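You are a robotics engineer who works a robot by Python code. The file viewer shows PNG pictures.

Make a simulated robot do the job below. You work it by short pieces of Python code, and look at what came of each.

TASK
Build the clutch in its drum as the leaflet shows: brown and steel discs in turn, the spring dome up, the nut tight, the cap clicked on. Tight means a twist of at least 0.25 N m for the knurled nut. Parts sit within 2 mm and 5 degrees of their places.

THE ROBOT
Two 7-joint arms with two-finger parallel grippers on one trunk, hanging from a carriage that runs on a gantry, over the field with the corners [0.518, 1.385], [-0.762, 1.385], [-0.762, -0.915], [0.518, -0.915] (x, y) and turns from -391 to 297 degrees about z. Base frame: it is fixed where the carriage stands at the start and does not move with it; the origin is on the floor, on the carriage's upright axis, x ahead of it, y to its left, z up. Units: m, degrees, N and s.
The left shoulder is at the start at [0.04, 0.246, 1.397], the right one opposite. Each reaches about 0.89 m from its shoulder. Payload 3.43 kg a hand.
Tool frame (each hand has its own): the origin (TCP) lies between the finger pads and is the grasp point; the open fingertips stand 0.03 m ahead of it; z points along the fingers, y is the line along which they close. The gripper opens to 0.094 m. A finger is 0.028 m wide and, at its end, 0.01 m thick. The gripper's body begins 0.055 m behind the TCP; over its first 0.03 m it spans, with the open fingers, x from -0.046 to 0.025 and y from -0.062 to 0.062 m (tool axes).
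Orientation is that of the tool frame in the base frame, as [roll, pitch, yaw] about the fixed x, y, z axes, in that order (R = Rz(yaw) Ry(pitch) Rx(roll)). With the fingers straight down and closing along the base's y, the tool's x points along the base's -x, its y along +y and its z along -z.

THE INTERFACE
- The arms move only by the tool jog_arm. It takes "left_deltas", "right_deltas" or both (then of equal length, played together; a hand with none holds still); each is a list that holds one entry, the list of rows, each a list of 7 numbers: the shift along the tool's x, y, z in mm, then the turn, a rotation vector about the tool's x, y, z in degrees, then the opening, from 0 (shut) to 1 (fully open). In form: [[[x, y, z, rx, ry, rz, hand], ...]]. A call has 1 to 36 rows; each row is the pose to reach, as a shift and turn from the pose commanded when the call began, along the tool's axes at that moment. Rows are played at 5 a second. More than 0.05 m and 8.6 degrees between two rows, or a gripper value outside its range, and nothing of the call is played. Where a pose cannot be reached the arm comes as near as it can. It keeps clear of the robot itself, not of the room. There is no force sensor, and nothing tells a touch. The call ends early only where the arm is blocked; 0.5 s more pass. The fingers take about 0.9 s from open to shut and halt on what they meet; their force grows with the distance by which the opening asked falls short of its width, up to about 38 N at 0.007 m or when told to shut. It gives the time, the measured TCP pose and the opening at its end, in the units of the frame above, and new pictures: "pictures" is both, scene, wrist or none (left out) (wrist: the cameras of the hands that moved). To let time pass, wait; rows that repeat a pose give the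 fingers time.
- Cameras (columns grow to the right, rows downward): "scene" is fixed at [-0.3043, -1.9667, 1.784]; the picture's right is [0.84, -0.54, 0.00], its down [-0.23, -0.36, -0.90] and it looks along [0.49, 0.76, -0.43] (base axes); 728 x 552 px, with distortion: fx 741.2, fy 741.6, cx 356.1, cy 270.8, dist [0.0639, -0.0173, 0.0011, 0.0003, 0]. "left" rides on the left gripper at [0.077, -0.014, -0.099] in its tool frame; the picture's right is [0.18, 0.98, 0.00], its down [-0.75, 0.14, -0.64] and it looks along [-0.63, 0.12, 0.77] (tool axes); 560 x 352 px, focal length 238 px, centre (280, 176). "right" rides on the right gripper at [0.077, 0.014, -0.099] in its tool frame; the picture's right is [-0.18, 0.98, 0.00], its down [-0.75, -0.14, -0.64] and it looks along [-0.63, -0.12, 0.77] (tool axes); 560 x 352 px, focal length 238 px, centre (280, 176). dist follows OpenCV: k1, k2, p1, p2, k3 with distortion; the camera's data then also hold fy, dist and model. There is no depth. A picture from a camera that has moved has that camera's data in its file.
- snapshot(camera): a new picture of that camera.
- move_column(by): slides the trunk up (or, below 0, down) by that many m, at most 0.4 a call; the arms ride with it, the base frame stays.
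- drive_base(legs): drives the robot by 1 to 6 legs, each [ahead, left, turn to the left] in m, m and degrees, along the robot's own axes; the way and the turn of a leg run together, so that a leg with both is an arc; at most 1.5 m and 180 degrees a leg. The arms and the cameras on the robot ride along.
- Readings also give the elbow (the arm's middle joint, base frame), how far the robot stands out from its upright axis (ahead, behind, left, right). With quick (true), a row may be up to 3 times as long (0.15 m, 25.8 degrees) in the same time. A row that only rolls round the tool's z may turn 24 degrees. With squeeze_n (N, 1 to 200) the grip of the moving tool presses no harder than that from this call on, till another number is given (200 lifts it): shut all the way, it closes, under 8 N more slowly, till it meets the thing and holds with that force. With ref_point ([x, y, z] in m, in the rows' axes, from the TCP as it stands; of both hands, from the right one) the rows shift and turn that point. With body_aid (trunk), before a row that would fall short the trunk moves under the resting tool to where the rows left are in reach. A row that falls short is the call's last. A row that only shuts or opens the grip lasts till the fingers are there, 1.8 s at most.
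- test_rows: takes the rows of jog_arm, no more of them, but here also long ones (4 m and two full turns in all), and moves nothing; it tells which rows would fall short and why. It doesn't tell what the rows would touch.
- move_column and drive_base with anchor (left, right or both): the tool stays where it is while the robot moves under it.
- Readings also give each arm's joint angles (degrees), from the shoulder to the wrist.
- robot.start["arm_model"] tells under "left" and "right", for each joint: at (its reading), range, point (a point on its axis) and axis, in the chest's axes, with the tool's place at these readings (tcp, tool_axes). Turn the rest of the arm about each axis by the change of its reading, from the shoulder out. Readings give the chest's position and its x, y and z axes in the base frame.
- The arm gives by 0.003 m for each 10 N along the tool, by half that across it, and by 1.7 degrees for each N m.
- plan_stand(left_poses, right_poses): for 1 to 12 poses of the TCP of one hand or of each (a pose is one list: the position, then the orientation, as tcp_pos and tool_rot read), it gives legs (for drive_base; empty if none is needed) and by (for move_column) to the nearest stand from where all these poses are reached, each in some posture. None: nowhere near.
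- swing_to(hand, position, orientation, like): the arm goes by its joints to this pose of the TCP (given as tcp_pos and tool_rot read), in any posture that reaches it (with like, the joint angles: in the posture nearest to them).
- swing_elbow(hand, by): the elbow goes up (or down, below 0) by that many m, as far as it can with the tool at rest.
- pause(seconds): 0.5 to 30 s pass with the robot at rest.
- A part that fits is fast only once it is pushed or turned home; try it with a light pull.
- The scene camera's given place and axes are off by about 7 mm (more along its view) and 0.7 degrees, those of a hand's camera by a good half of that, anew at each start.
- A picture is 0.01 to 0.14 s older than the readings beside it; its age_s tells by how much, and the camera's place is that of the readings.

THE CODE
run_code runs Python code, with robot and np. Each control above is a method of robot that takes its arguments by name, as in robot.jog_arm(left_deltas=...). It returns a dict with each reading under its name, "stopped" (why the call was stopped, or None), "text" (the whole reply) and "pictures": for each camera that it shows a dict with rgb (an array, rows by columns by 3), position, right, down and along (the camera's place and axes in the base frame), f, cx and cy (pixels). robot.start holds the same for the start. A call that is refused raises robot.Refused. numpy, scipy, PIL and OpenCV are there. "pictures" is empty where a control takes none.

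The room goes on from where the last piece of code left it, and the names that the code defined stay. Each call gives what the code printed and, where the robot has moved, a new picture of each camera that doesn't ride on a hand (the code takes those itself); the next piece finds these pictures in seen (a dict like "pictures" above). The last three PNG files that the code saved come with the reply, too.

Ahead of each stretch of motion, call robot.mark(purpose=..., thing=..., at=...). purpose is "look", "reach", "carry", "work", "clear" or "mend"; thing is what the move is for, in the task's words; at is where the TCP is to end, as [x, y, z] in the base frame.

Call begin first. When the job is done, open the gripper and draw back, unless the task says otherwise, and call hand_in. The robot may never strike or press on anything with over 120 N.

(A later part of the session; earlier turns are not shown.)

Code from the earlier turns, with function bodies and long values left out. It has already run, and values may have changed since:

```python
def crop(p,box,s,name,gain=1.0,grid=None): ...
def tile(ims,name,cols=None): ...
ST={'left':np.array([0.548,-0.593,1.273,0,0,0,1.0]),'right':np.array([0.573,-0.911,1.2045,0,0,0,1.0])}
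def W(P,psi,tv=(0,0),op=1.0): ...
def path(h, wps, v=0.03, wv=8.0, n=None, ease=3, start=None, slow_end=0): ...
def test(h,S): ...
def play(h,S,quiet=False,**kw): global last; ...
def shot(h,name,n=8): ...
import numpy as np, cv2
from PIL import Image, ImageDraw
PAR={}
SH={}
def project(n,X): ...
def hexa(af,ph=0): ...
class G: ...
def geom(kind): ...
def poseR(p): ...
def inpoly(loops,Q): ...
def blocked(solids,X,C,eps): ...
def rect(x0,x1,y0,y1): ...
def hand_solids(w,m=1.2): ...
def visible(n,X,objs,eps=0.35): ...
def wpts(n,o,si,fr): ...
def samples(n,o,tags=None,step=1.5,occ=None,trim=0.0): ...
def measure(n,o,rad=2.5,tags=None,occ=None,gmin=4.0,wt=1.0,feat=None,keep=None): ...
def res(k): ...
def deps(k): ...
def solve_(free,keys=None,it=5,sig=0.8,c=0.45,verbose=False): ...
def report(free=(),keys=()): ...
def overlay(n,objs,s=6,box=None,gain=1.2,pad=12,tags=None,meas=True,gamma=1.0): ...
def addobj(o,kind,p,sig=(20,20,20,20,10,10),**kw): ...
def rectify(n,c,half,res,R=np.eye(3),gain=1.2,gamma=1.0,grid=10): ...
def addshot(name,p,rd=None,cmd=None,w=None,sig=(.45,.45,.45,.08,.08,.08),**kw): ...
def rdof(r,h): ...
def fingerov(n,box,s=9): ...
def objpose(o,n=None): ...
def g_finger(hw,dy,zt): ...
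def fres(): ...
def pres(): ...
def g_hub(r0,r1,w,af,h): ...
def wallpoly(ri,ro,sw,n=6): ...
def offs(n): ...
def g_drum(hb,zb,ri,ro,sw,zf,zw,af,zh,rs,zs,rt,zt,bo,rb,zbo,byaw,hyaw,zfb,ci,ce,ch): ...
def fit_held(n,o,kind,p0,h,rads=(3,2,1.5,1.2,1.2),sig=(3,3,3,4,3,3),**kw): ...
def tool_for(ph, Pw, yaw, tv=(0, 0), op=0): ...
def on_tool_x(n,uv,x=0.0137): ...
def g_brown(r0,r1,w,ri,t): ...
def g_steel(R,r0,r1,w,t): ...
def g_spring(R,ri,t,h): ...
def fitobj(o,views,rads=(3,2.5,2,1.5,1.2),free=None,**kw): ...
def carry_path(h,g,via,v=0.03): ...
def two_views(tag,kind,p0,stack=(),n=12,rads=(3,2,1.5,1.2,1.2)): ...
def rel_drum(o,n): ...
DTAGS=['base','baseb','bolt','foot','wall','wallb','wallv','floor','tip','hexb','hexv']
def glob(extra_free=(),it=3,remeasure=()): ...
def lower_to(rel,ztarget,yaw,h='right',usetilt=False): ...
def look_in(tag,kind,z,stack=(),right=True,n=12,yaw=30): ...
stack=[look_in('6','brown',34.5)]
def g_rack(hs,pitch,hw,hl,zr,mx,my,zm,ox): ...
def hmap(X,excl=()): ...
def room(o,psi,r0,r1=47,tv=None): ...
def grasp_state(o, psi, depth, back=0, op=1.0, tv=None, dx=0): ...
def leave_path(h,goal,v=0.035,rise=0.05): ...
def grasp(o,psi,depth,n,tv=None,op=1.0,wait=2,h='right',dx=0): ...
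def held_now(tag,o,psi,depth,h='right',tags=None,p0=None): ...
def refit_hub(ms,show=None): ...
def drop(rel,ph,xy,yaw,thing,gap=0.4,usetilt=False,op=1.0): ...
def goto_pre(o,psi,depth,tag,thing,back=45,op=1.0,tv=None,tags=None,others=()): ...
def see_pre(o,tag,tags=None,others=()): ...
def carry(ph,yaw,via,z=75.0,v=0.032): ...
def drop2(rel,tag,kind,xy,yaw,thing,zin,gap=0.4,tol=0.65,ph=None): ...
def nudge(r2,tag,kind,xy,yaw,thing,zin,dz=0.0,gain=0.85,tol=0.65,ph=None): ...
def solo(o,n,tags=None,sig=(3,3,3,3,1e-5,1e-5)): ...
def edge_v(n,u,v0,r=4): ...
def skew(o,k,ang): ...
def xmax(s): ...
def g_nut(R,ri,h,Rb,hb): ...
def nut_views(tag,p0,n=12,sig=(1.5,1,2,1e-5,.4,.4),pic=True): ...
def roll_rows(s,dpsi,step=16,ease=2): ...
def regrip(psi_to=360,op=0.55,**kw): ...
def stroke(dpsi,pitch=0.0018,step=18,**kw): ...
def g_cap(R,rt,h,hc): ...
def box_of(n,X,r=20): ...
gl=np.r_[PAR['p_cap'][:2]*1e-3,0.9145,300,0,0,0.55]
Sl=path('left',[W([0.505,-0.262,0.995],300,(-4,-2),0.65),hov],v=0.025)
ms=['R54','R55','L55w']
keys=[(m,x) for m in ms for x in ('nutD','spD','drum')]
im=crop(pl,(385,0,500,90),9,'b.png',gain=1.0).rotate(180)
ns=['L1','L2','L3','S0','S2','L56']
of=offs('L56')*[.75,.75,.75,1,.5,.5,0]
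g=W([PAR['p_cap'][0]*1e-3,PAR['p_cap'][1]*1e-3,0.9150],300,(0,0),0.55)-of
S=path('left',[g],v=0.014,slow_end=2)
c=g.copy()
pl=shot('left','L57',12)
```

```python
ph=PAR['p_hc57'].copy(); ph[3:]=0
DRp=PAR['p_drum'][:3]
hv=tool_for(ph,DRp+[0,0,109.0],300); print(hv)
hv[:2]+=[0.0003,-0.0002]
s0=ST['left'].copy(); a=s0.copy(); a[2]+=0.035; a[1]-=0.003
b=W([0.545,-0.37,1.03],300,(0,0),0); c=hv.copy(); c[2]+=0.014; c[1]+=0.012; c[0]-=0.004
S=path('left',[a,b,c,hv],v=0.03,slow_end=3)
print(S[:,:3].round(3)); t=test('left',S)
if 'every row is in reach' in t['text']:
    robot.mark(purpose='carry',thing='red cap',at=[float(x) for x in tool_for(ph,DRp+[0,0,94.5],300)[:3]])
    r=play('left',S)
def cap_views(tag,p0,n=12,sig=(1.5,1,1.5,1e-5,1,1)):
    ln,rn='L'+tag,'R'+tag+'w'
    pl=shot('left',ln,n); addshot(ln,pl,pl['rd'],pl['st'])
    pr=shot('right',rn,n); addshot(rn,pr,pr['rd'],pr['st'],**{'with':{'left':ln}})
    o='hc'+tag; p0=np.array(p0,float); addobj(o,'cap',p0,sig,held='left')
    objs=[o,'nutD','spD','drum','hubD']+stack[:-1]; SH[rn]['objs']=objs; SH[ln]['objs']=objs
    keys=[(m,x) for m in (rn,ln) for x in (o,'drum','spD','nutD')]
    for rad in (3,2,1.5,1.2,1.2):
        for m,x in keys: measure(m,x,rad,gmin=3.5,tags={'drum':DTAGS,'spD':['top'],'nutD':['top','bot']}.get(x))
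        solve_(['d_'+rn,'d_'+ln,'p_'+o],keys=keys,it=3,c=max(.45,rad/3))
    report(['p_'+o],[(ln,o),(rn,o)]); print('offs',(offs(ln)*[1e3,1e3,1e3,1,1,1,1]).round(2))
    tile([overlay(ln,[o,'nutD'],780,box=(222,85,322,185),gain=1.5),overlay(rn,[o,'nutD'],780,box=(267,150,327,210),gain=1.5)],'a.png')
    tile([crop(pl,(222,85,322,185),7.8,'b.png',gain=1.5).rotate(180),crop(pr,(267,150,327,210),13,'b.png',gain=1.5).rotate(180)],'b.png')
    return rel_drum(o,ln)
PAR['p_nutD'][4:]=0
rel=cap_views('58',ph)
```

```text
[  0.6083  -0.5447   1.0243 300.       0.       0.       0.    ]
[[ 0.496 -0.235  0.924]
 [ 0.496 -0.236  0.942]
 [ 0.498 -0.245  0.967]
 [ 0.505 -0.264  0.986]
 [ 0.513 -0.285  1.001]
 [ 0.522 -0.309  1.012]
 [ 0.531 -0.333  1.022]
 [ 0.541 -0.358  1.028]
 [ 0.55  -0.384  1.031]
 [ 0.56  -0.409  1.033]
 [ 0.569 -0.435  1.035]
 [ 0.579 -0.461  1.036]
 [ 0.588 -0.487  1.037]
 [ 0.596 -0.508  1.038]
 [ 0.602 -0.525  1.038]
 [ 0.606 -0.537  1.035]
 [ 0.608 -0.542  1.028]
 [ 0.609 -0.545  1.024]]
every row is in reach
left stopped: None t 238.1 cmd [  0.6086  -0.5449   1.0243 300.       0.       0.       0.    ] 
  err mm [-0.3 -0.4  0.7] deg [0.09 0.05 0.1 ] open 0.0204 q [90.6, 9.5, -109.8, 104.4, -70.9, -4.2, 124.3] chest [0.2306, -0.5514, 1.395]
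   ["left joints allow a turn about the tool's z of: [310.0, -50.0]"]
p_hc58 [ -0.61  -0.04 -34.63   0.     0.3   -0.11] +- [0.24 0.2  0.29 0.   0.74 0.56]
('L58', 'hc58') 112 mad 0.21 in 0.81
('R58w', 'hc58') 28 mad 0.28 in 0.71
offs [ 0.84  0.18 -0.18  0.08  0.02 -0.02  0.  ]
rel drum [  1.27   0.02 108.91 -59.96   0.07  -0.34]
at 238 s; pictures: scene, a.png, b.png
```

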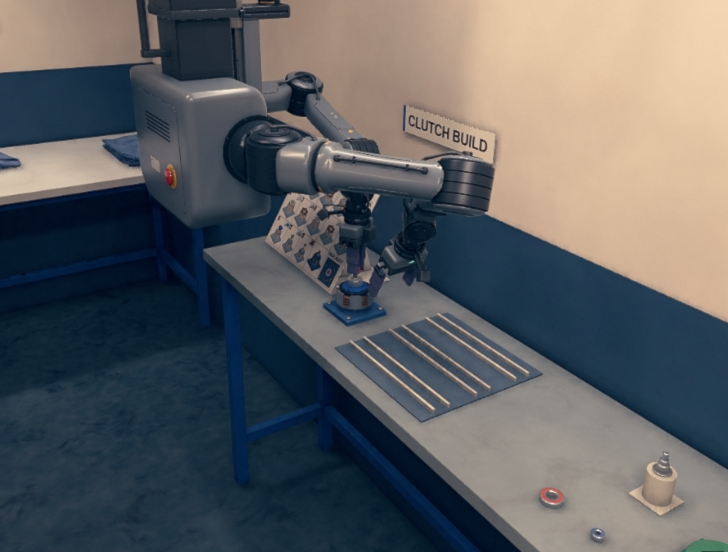

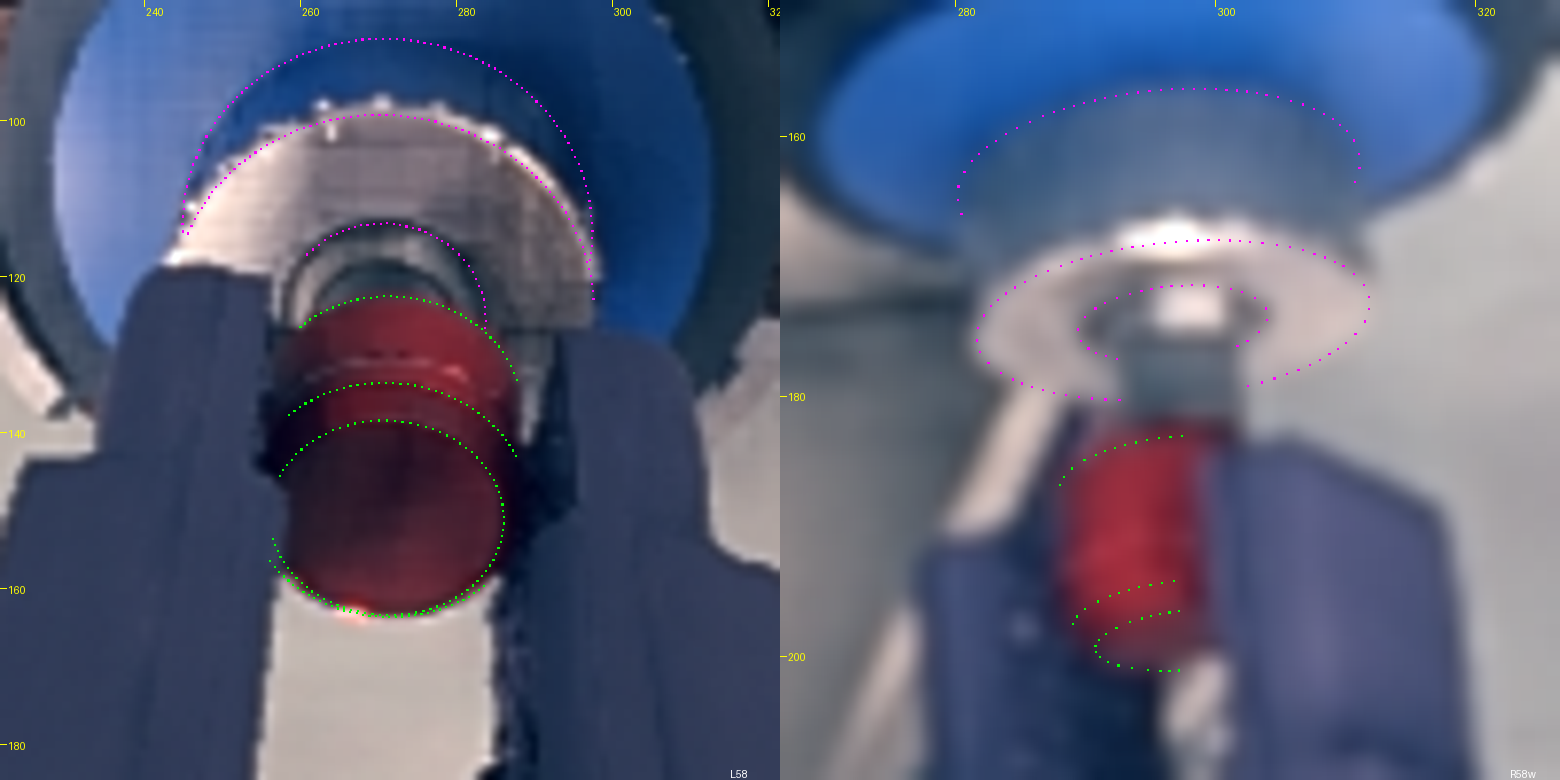

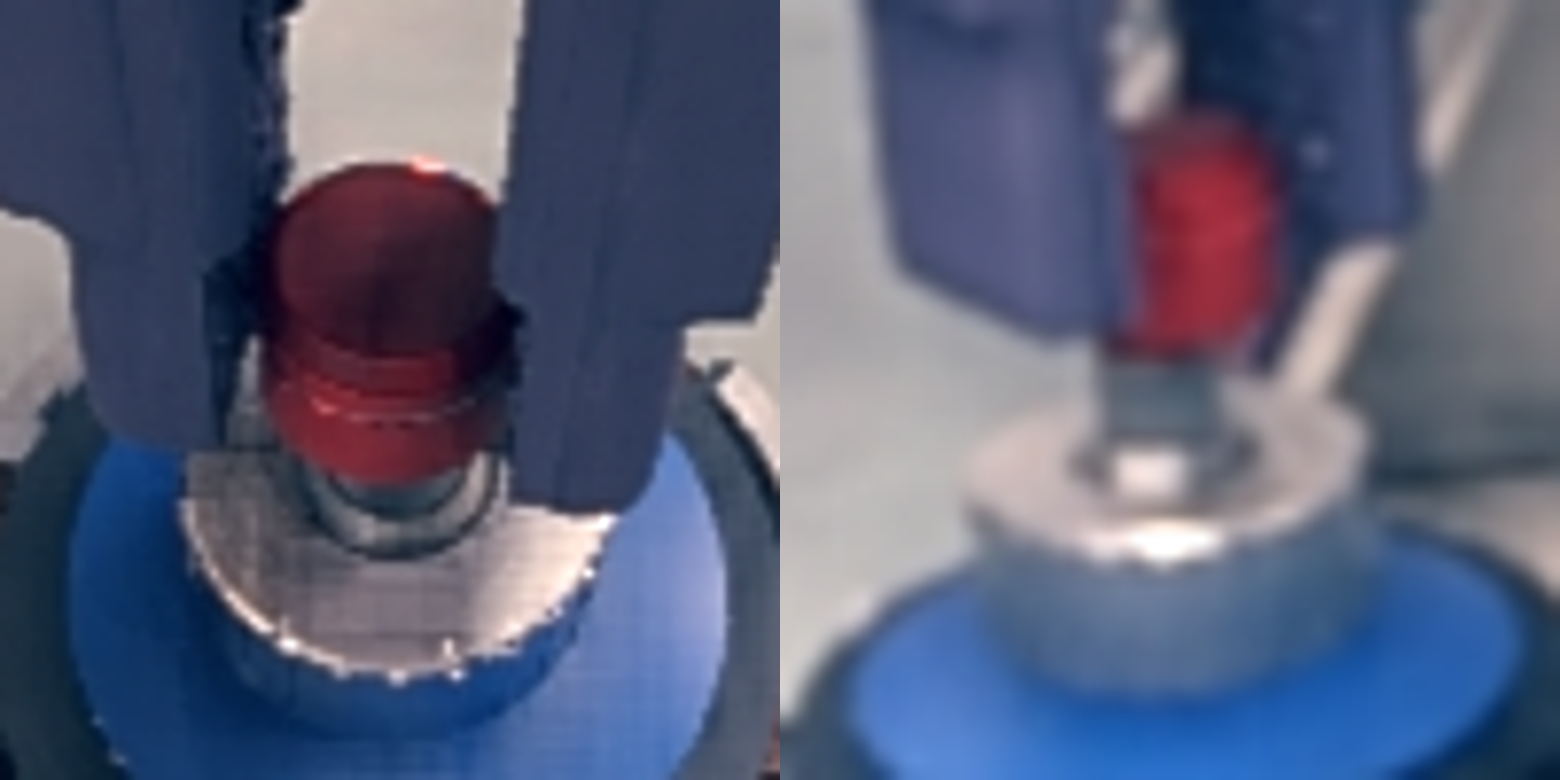

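```python
s=ST['left'].copy(); S=np.tile(s,(5,1)); S[:,0]-=0.00105; S[:,2]-=np.array([0.8,2.2,4.2,6.4,8.0])*1e-3
r=play('left',S)
p0=PAR['p_hc58'].copy(); p0[3:]=0
rel=cap_views('59',p0,sig=(.6,.6,.8,1e-5,1,1))
```

```text
left stopped: None t 239.4 cmd [  0.6076  -0.5449   1.0163 300.       0.       0.       0.    ] 
  err mm [-0.6 -1.2 -0.2] deg [0.09 0.05 0.1 ] open 0.0204 q [89.7, 9.3, -110.3, 104.0, -70.4, -5.1, 124.0] chest [0.2306, -0.5515, 1.395]
   ["left joints allow a turn about the tool's z of: [310.0, -50.0]"]
p_hc59 [ -0.61   0.01 -34.68   0.     0.34   0.06] +- [0.21 0.19 0.24 0.   0.73 0.55]
('L59', 'hc59') 114 mad 0.25 in 0.75
('R59w', 'hc59') 29 mad 0.23 in 0.79
offs [ 0.23  0.11 -0.75  0.07  0.07 -0.01  0.  ]
rel drum [ -0.36   0.01 100.28 -59.96   0.3   -0.27]
at 239 s; pictures: scene, a.png, b.png
```

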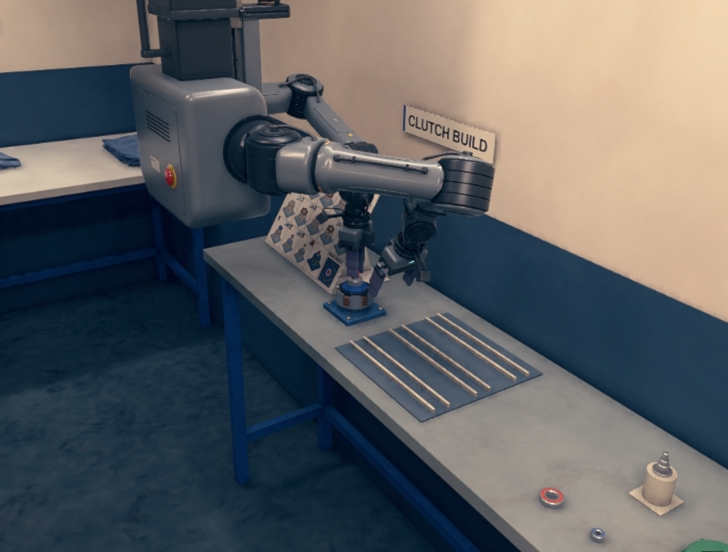

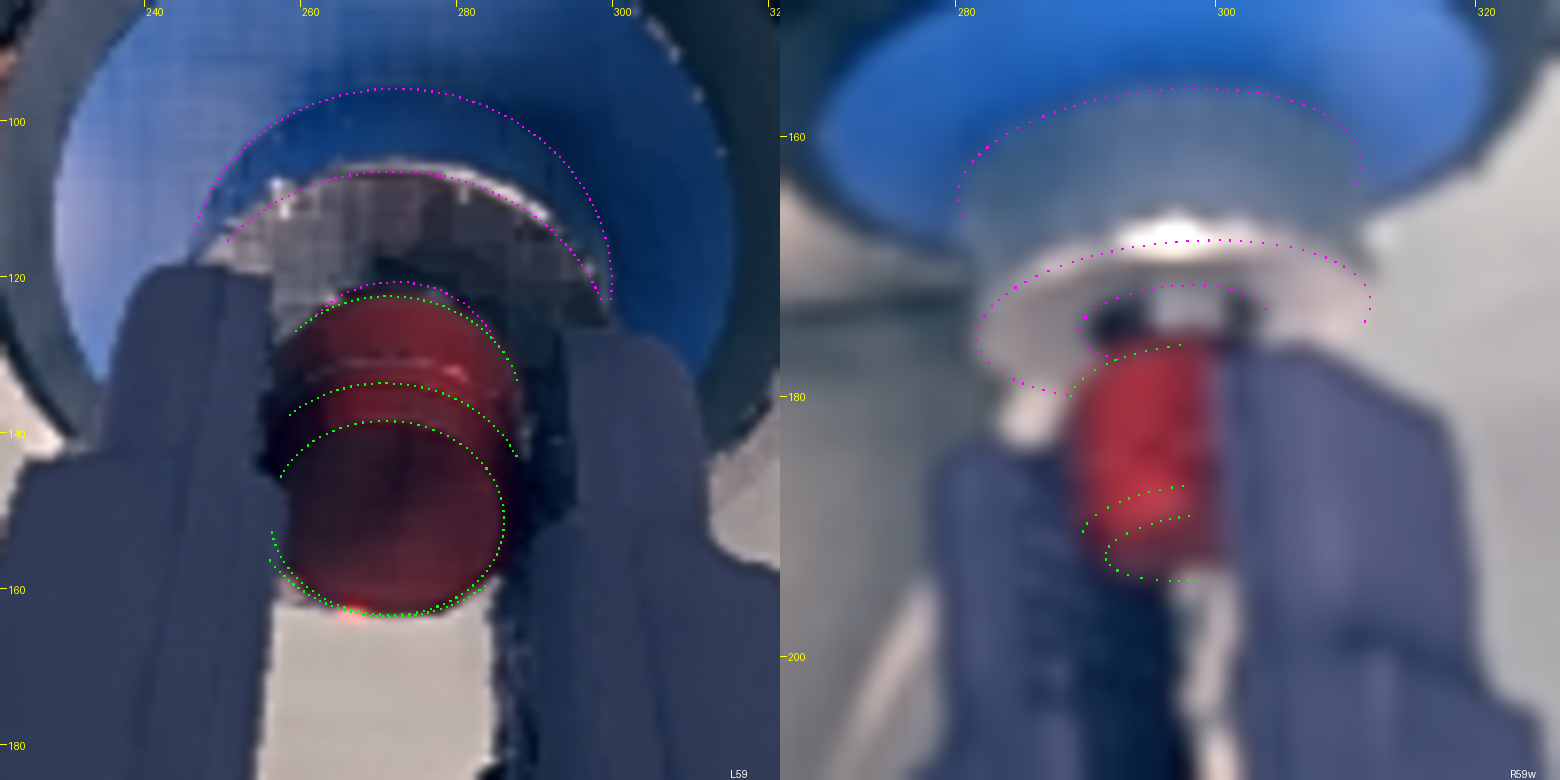

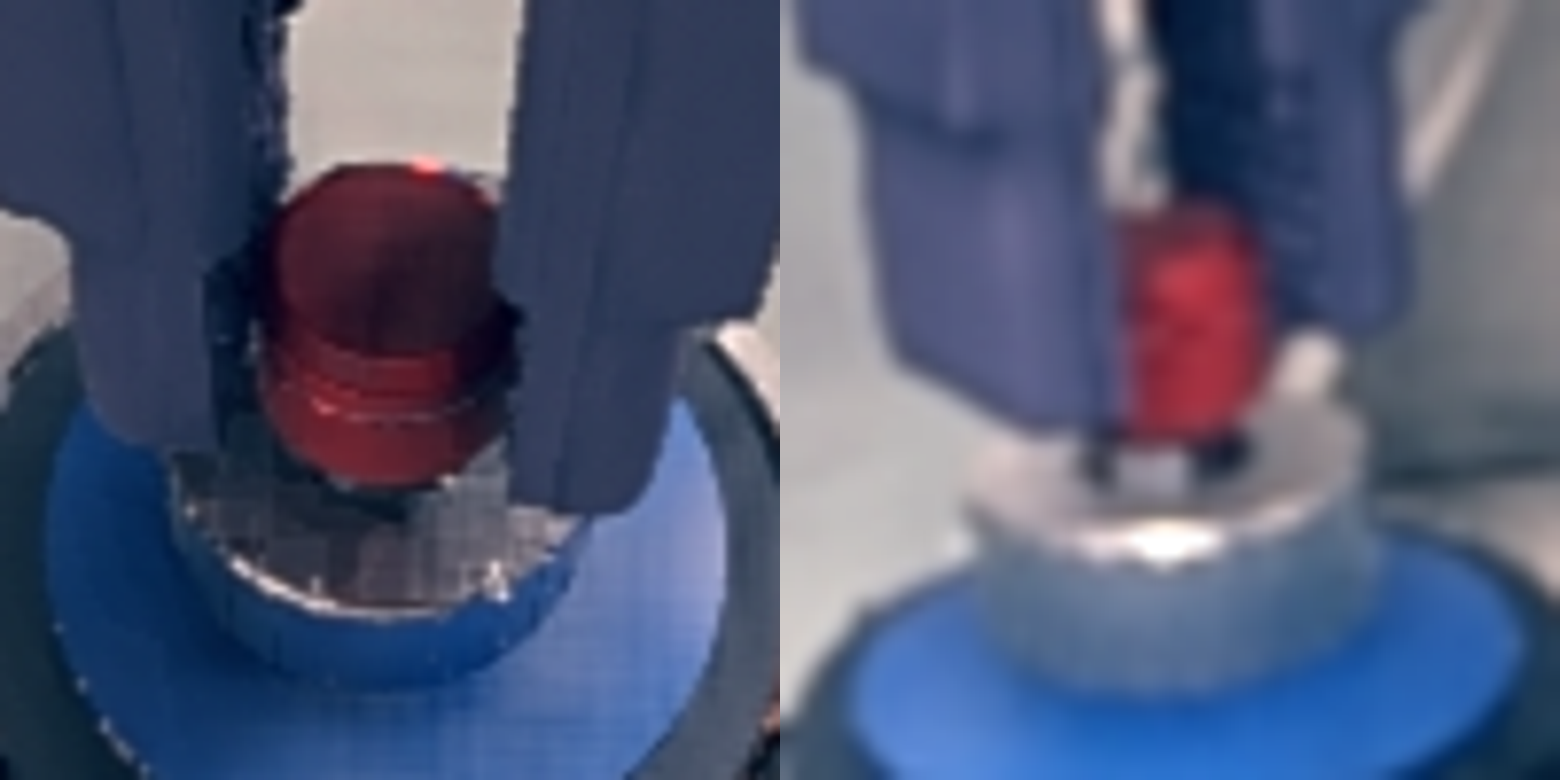

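```python
robot.mark(purpose='work',thing='red cap',at=[0.6078,-0.5449,1.0103])
s=ST['left'].copy(); dz=np.array([1.2,3,4.8,6.4,7.9,9.3,10.5,11.5]); S=np.tile(s,(len(dz),1)); S[:,0]+=0.0002; S[:,2]-=dz*1e-3
r=play('left',S)
p0=PAR['p_hc59'].copy(); p0[3:]=0
rel=cap_views('60',p0,sig=(.6,.6,1.5,1e-5,1,1))
```

```text
left stopped: None t 241.2 cmd [  0.6078  -0.5449   1.0048 300.       0.       0.       0.    ] 
  err mm [ 0.8 -1.   7.6] deg [0.12 0.19 0.  ] open 0.0204 q [89.2, 9.2, -110.5, 103.5, -70.2, -5.4, 123.6] chest [0.2308, -0.5511, 1.3952]
   ["left joints allow a turn about the tool's z of: [310.0, -50.0]"]
p_hc60 [ -0.73  -0.07 -34.46   0.     0.2    0.07] +- [0.2  0.19 0.24 0.   0.74 0.55]
('L60', 'hc60') 113 mad 0.22 in 0.81
('R60w', 'hc60') 29 mad 0.16 in 0.93
offs [ 0.49  0.29  7.01 -0.03  0.12  0.1   0.  ]
rel drum [ -0.09   0.28  96.78 -60.06   0.28  -0.04]
at 241 s; pictures: scene, a.png, b.png
```

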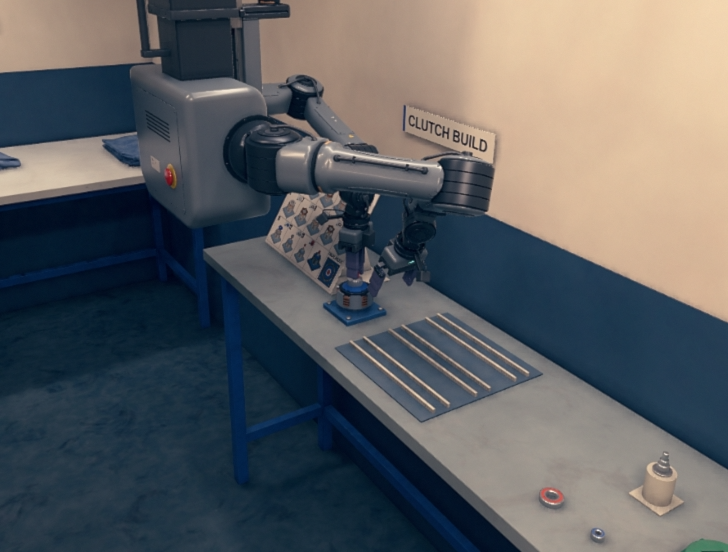

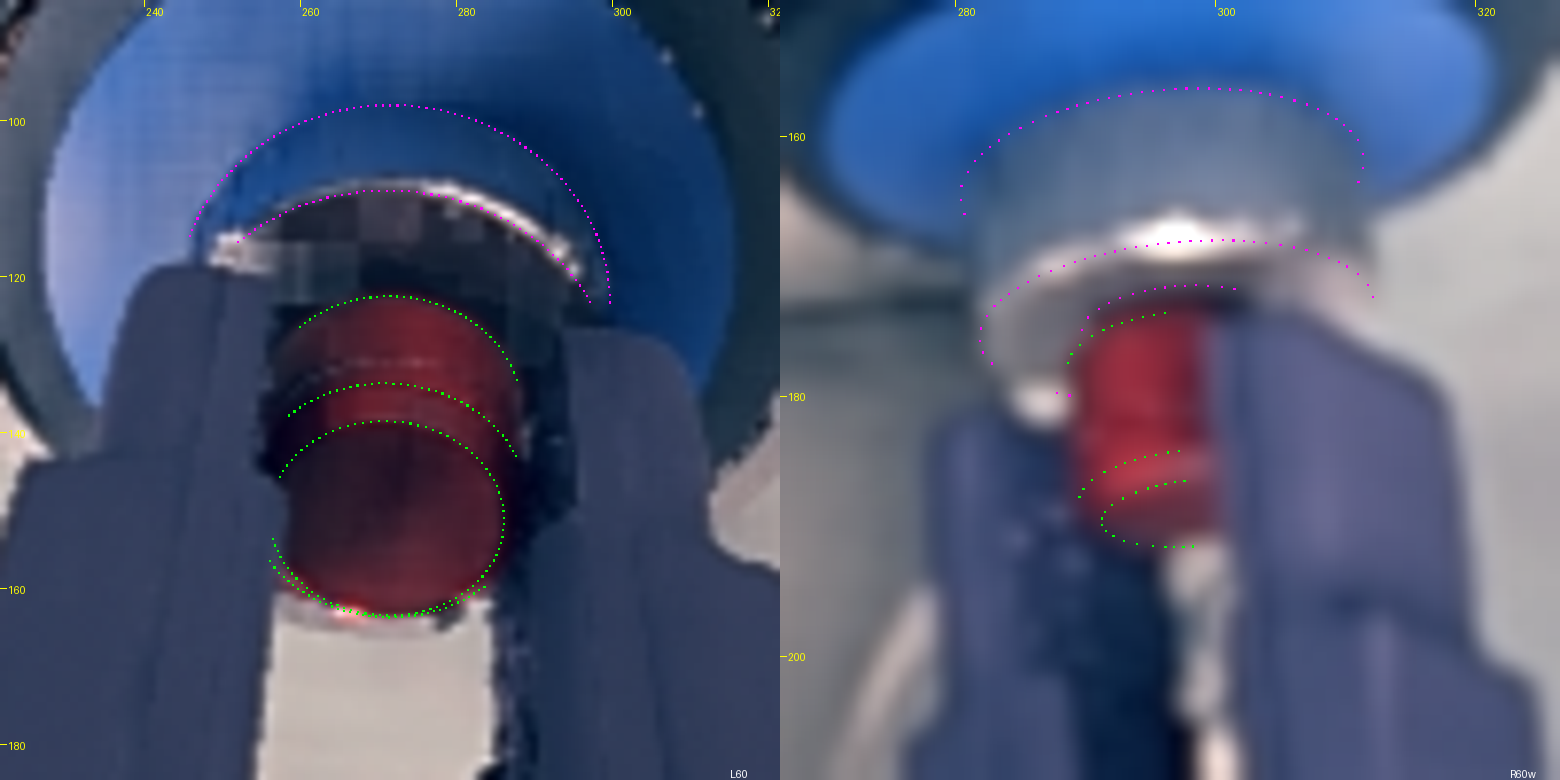

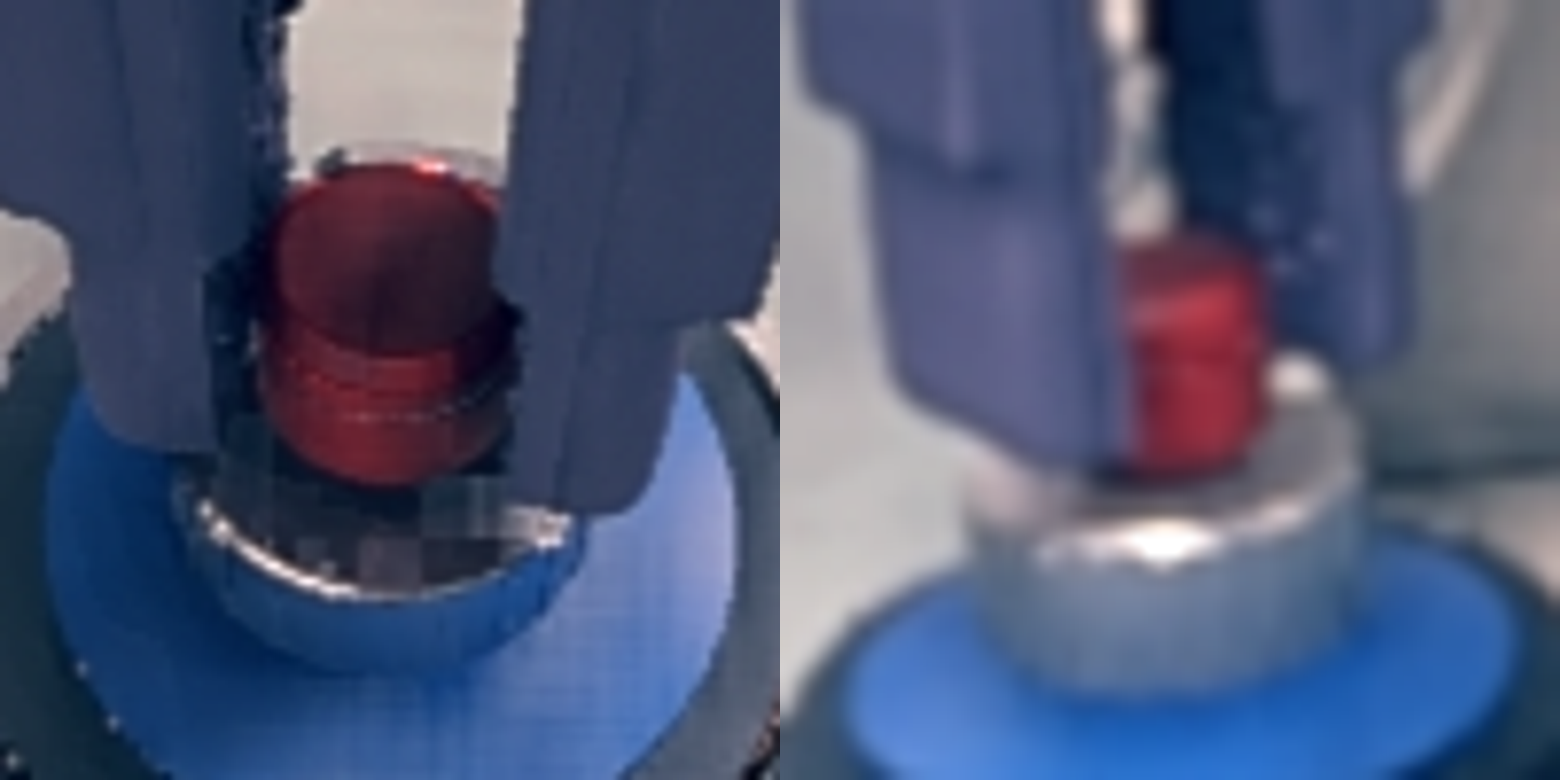

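```python
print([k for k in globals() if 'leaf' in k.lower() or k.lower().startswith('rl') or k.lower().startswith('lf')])
A=PAR['Xlbl']*1e-3; B=PAR['Xlbr']*1e-3
ex=(B-A)/np.linalg.norm(B-A)
# leaflet plane: bottom edge A-B, leaning back
up0=np.array([0.755-0.608,0,1.14-0.886]); up0-=ex*(up0@ex); ey=up0/np.linalg.norm(up0); nz=np.cross(ex,ey)
def rect_leaf(n,u0,u1,v0,v1,res=0.0001,gain=1.2,off=0):
    us=np.arange(u0,u1,res); vs=np.arange(v1,v0,-res); U,V=np.meshgrid(us,vs)
    X=A+U.reshape(-1,1)*ex+V.reshape(-1,1)*ey+off*nz
    uv=project(n,X); uv=np.array(uv[0] if isinstance(uv,tuple) else uv).reshape(U.shape+(2,)).astype(np.float32)
    im=cv2.remap(SH[n]['img'],uv[...,0],uv[...,1],cv2.INTER_CUBIC)
    return Image.fromarray(np.clip(im*gain,0,255).astype(np.uint8))
import cv2
tile([rect_leaf(n,0.0,0.44,0,0.31,0.0005) for n in ['L55w','L1','L0','L56']],'a.png',cols=2)
```

```text
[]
at 241 s; pictures: a.png
```

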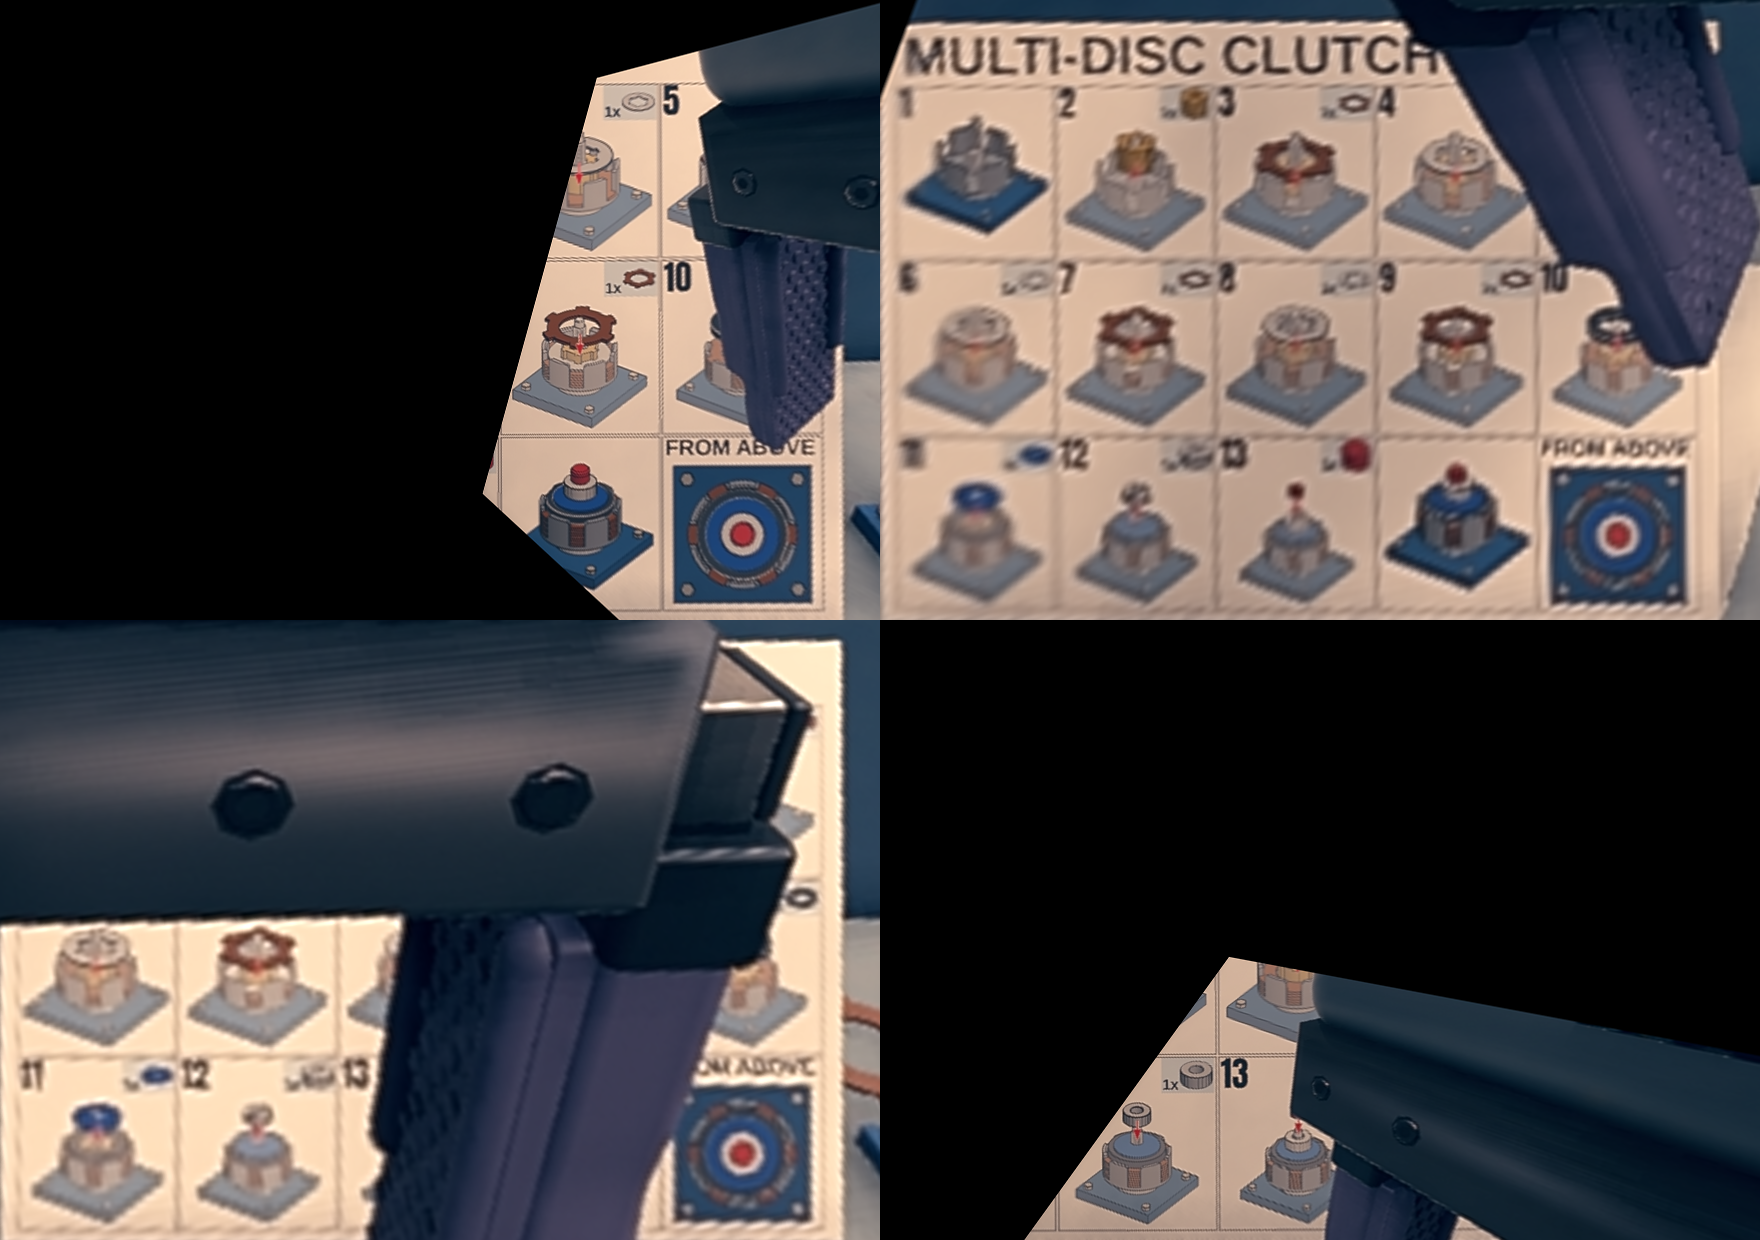

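```python
ns=['L%dw'%k for k in (42,43,44,45,46,47,48,49,50,51,52,53,55)]
acc=np.mean([np.array(rect_leaf(n,0.262,0.330,0.012,0.082,0.00005,gain=1.0)).astype(float) for n in ns],0)
im=Image.fromarray(np.clip(acc*1.7,0,255).astype(np.uint8))
from PIL import ImageDraw
d=ImageDraw.Draw(im)
for k in range(0,1400,50):
    d.line([0,k,12,k],fill=(0,0,255)); d.text((14,k-5),str(k),fill=(0,0,255)); d.line([k,0,k,12],fill=(0,0,255)); d.text((k+2,12),str(k),fill=(0,0,255))
im.save('a.png'); LEAF=acc
```

```text
at 241 s; pictures: a.png
```

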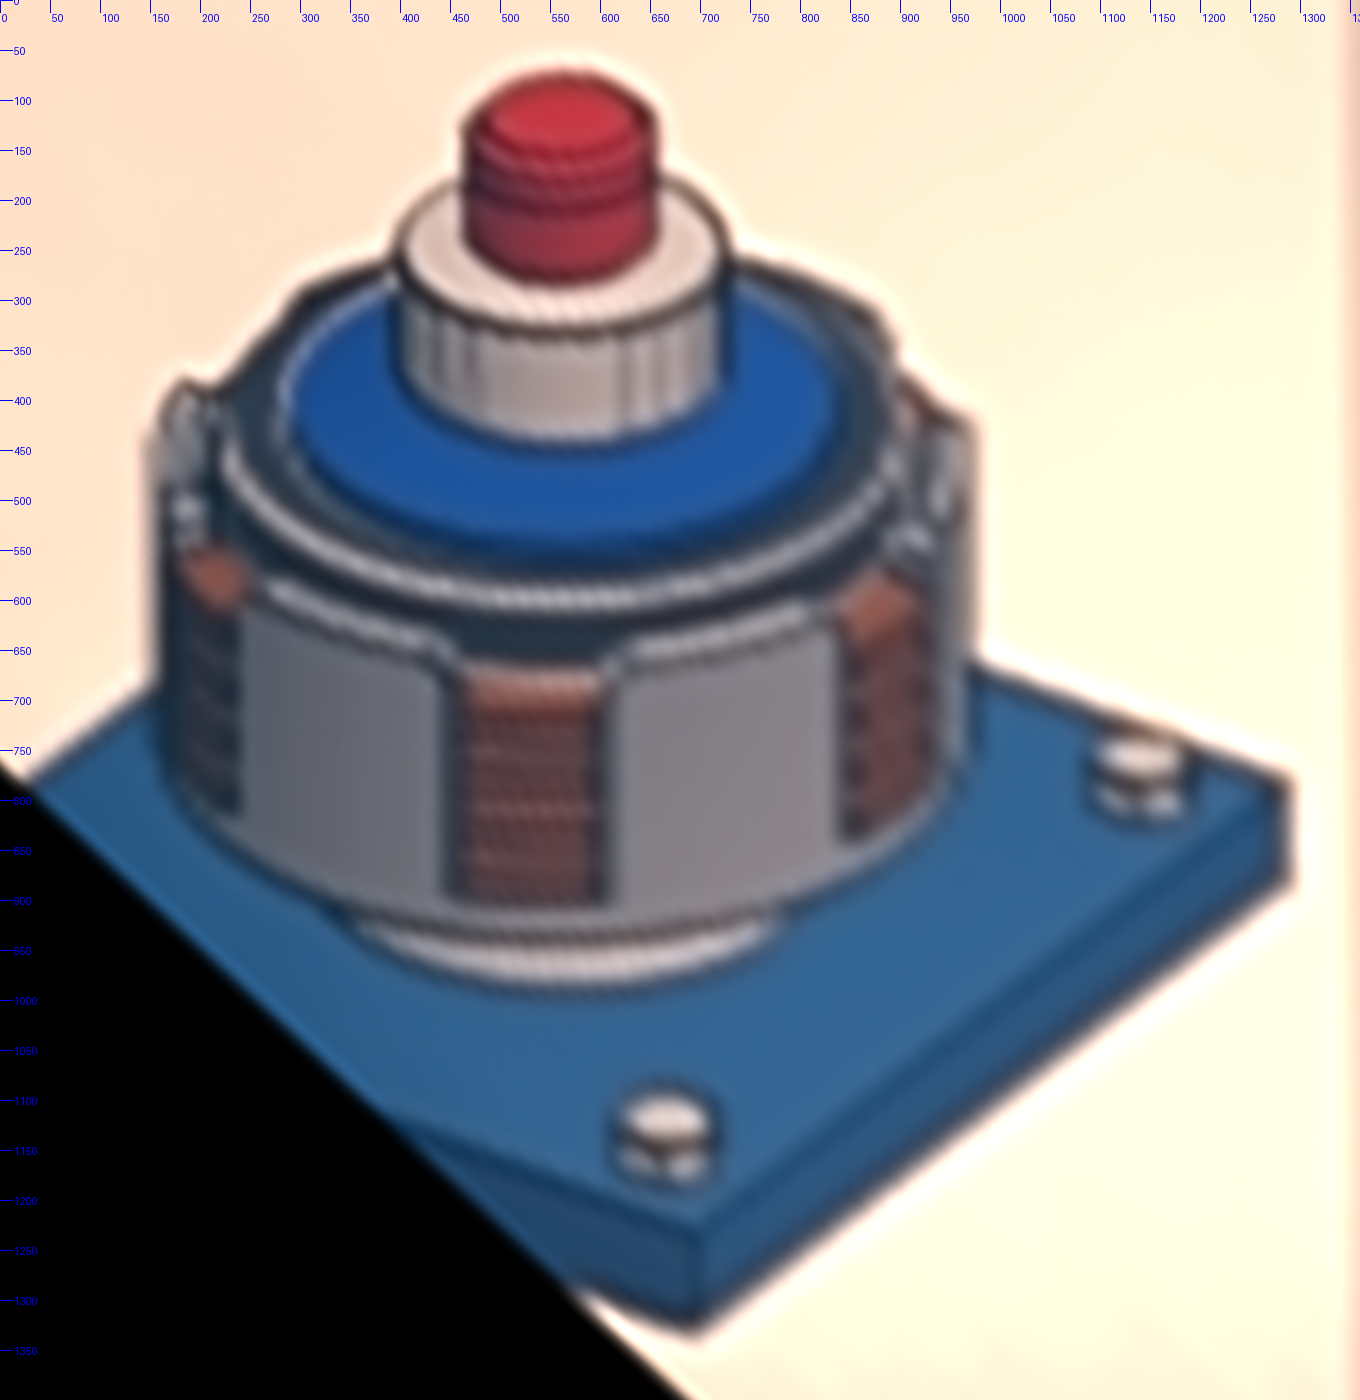

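```python
from scipy.ndimage import gaussian_filter, map_coordinates
from scipy.optimize import minimize
gr=LEAF.max(2); Lg=np.log(gr+8); ridge=gaussian_filter(Lg,5)-gaussian_filter(Lg,16)
def prj(p,X):
    s,el,az,u0,v0,k=p; c,sn=np.cos(np.radians(az)),np.sin(np.radians(az)); x=c*X[:,0]-sn*X[:,1]; y=sn*X[:,0]+c*X[:,1]
    return np.c_[u0+s*x+k*(X[:,2]-60)*s, v0-s*(y*np.sin(np.radians(el))+X[:,2]*np.cos(np.radians(el)))]
def arcp(R,z,a0,a1,n=60): a=np.radians(np.linspace(a0,a1,n)); return np.c_[R*np.cos(a),R*np.sin(a),np.full(n,z)]
def draw(sets,name,box=None,sc=1):
    im=Image.fromarray(np.clip(LEAF*1.7,0,255).astype(np.uint8)); d=ImageDraw.Draw(im)
    for uv in sets:
        for u,v in uv: d.ellipse([u-1,v-1,u+1,v+1],fill=(0,255,0))
    if box: im=im.crop(box).resize((int((box[2]-box[0])*sc),int((box[3]-box[1])*sc)))
    im.save(name)
# base corners picked by eye (top near, bottom near, top right, bottom right), bolt tops, then circles
hb=60; pts3=np.array([[-hb,-hb,11.6],[-hb,-hb,0],[hb,-hb,11.6],[hb,-hb,0],[-47.9,-47.9,17.2],[47.9,-47.9,17.2]],float); pts2=np.array([[695,1222],[695,1330],[1287,783],[1287,880],[666,1118],[1141,757]],float)
from scipy.optimize import least_squares
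def res(p):
    r=(prj(p,pts3)-pts2).ravel(); ax=prj(p,np.array([[0,0,95.],[0,0,50]]))[:,0]-[560,562]
    f=prj([p[0],p[1],0,p[3],p[4],p[5]],np.array([[0,-47,29.5],[0,-47,66.4]]))[:,1]-[938,668]
    return np.r_[r,ax*2,f*[1,0.0]]
o=least_squares(res,[8.65,32,55,562,1000,0]); p=o.x; print(p.round(3),o.fun.round(1))
p0=p.copy(); p0[2]=0
def best(curves,zs):
    sc=[np.mean(np.concatenate([map_coordinates(ridge,prj(p0,c+[0,0,z]).T[::-1],order=1) for c in curves])) for z in zs]; return zs[int(np.argmin(sc))]
zn=best([arcp(18.8,0,170,370)],np.arange(88,99,.05)); znb=best([arcp(18.8,0,200,340)],np.arange(73,84,.05))
zc=best([arcp(11,0,210,330)],np.arange(91,101,.05)); zct=best([arcp(9,0,50,130)],np.arange(105,116,.05))
print('nut top',zn,'nut bottom',znb,'cap bottom',zc,'cap top',zct)
draw([prj(p,pts3)]+[prj(p0,c) for c in [arcp(18.8,zn,0,360),arcp(18.8,znb,180,360),arcp(11,zc,180,360,30),arcp(9,zct,0,360,30),arcp(47,29.5,180,360),arcp(47,66.4,0,360,120),arcp(39.3,70.3,0,360,120),arcp(32,72.4,0,360,120)]],'a.png')
```

```text
[  8.721  31.145  55.484 560.513 943.984   0.001] [-0.1 11.7 -0.2 -9.7  0.9  4.8  0.8 -5.7  1.8 -2.   0.2  3.   1.4 -3.1
 -2.2 -0. ]
nut top 92.94999999999972 nut bottom 77.79999999999973 cap bottom 96.2499999999997 cap top 110.14999999999971
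at 241 s; pictures: a.png
```

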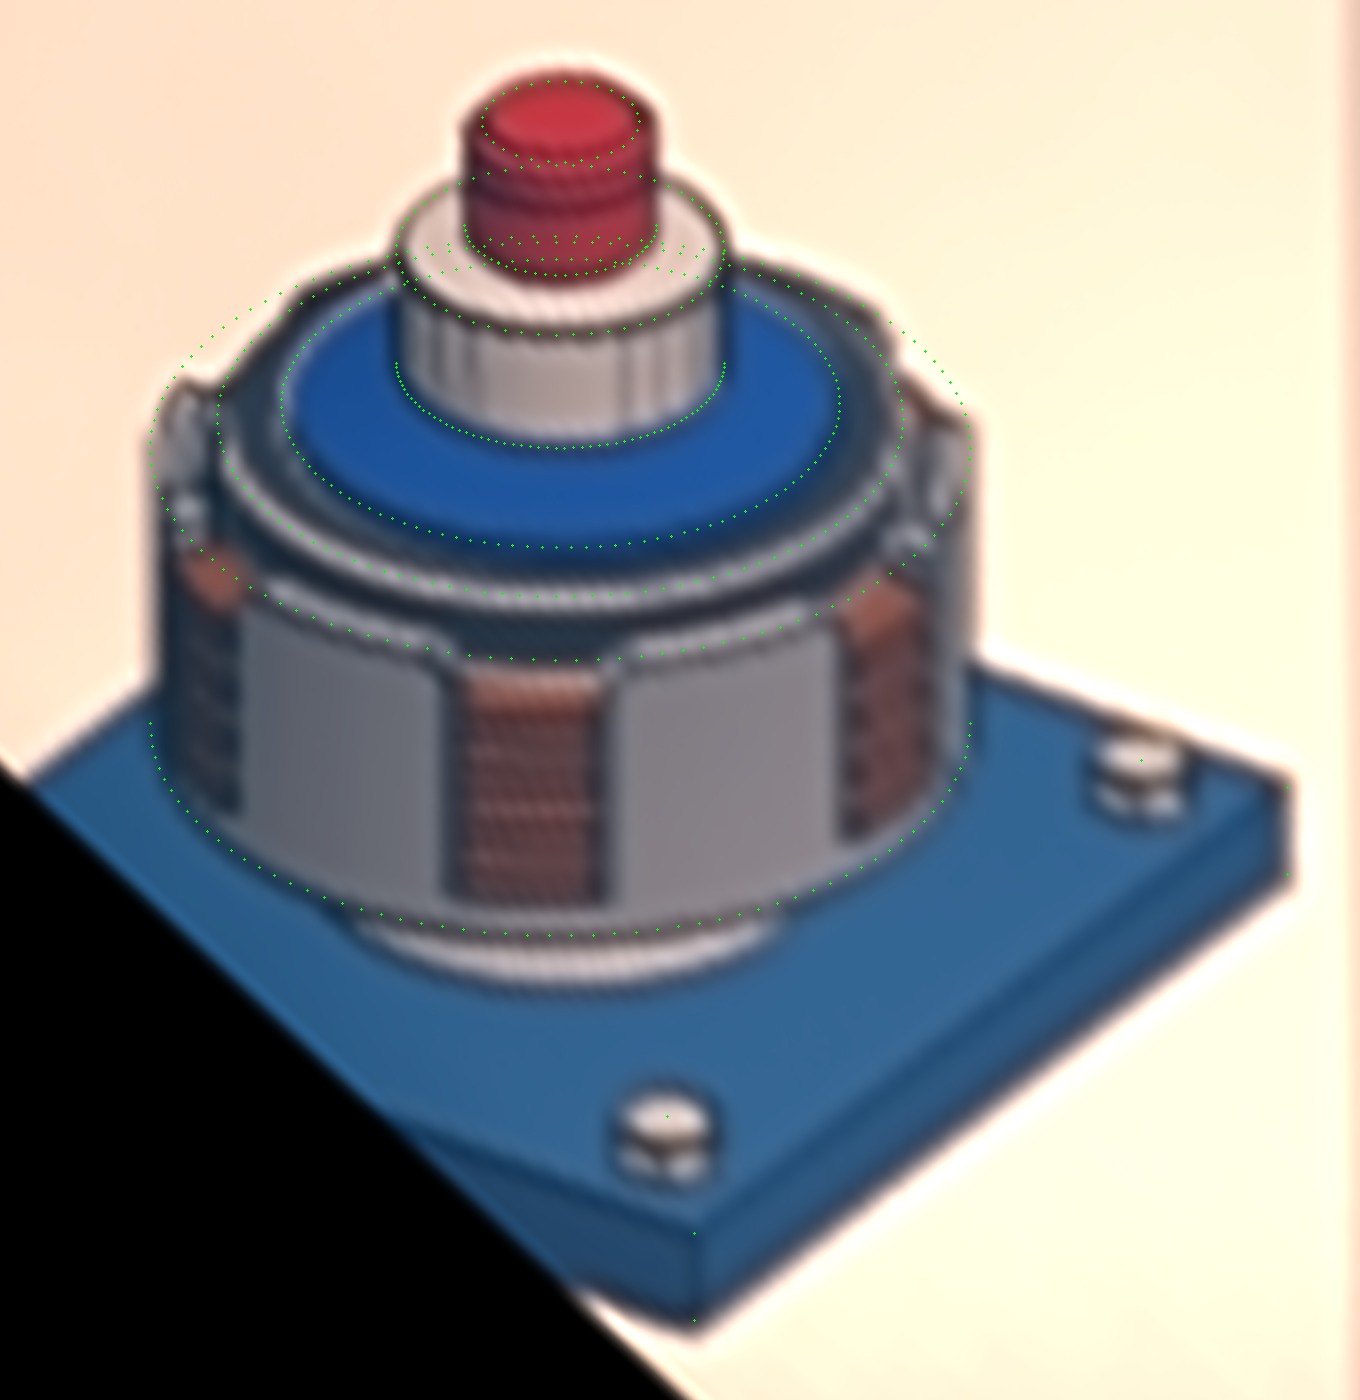

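```python
robot.mark(purpose='work',thing='red cap',at=[0.6078,-0.5449,1.012])
s=ST['left'].copy(); zs=np.array([1.0062,1.0085,1.0108,1.0124,1.0135,1.0142]); S=np.tile(s,(len(zs),1)); S[:,2]=zs
r=play('left',S)
p0=PAR['p_hc60'].copy(); p0[3:]=0
# start the fit from the reading, not from the commanded pose
rel=cap_views('61',p0,sig=(.6,.6,1.5,1e-5,1,1))
print([np.round(P*1e3,1) for P in SH['L61']['Ps']], PAR['d_L61'].round(2), PAR['d_L60'].round(2),[np.round(P*1e3,1) for P in SH['L60']['Ps']])
```

```text
left stopped: None t 242.5 cmd [  0.6078  -0.5449   1.0142 300.       0.       0.       0.    ] 
  err mm [ 0.7 -1.1 -1.8] deg [0.22 0.01 0.1 ] open 0.0203 q [89.2, 9.2, -110.4, 103.4, -70.4, -5.3, 123.6] chest [0.2305, -0.5512, 1.3948]
   ["left joints allow a turn about the tool's z of: [310.0, -50.0]"]
Traceback (most recent call last):
  File "code119", line 6, in <module>
    rel=cap_views('61',p0,sig=(.6,.6,1.5,1e-5,1,1))
  File "code113", line 21, in cap_views
    solve_(['d_'+rn,'d_'+ln,'p_'+o],keys=keys,it=3,c=max(.45,rad/3))
    ~~~~~~^^^^^^^^^^^^^^^^^^^^^^^^^^^^^^^^^^^^^^^^^^^^^^^^^^^^^^^^^^
  File "code118", line 18, in res
    r=(prj(p,pts3)-pts2).ravel(); ax=prj(p,np.array([[0,0,95.],[0,0,50]]))[:,0]-[560,562]
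       ~~~^^^^^^^^
  File "code118", line 5, in prj
    s,el,az,u0,v0,k=p; c,sn=np.cos(np.radians(az)),np.sin(np.radians(az)); x=c*X[:,0]-sn*X[:,1]; y=sn*X[:,0]+c*X[:,1]
    ^^^^^^^^^^^^^^^
ValueError: not enough values to unpack (expected 6, got 2)
at 243 s; pictures: scene
```

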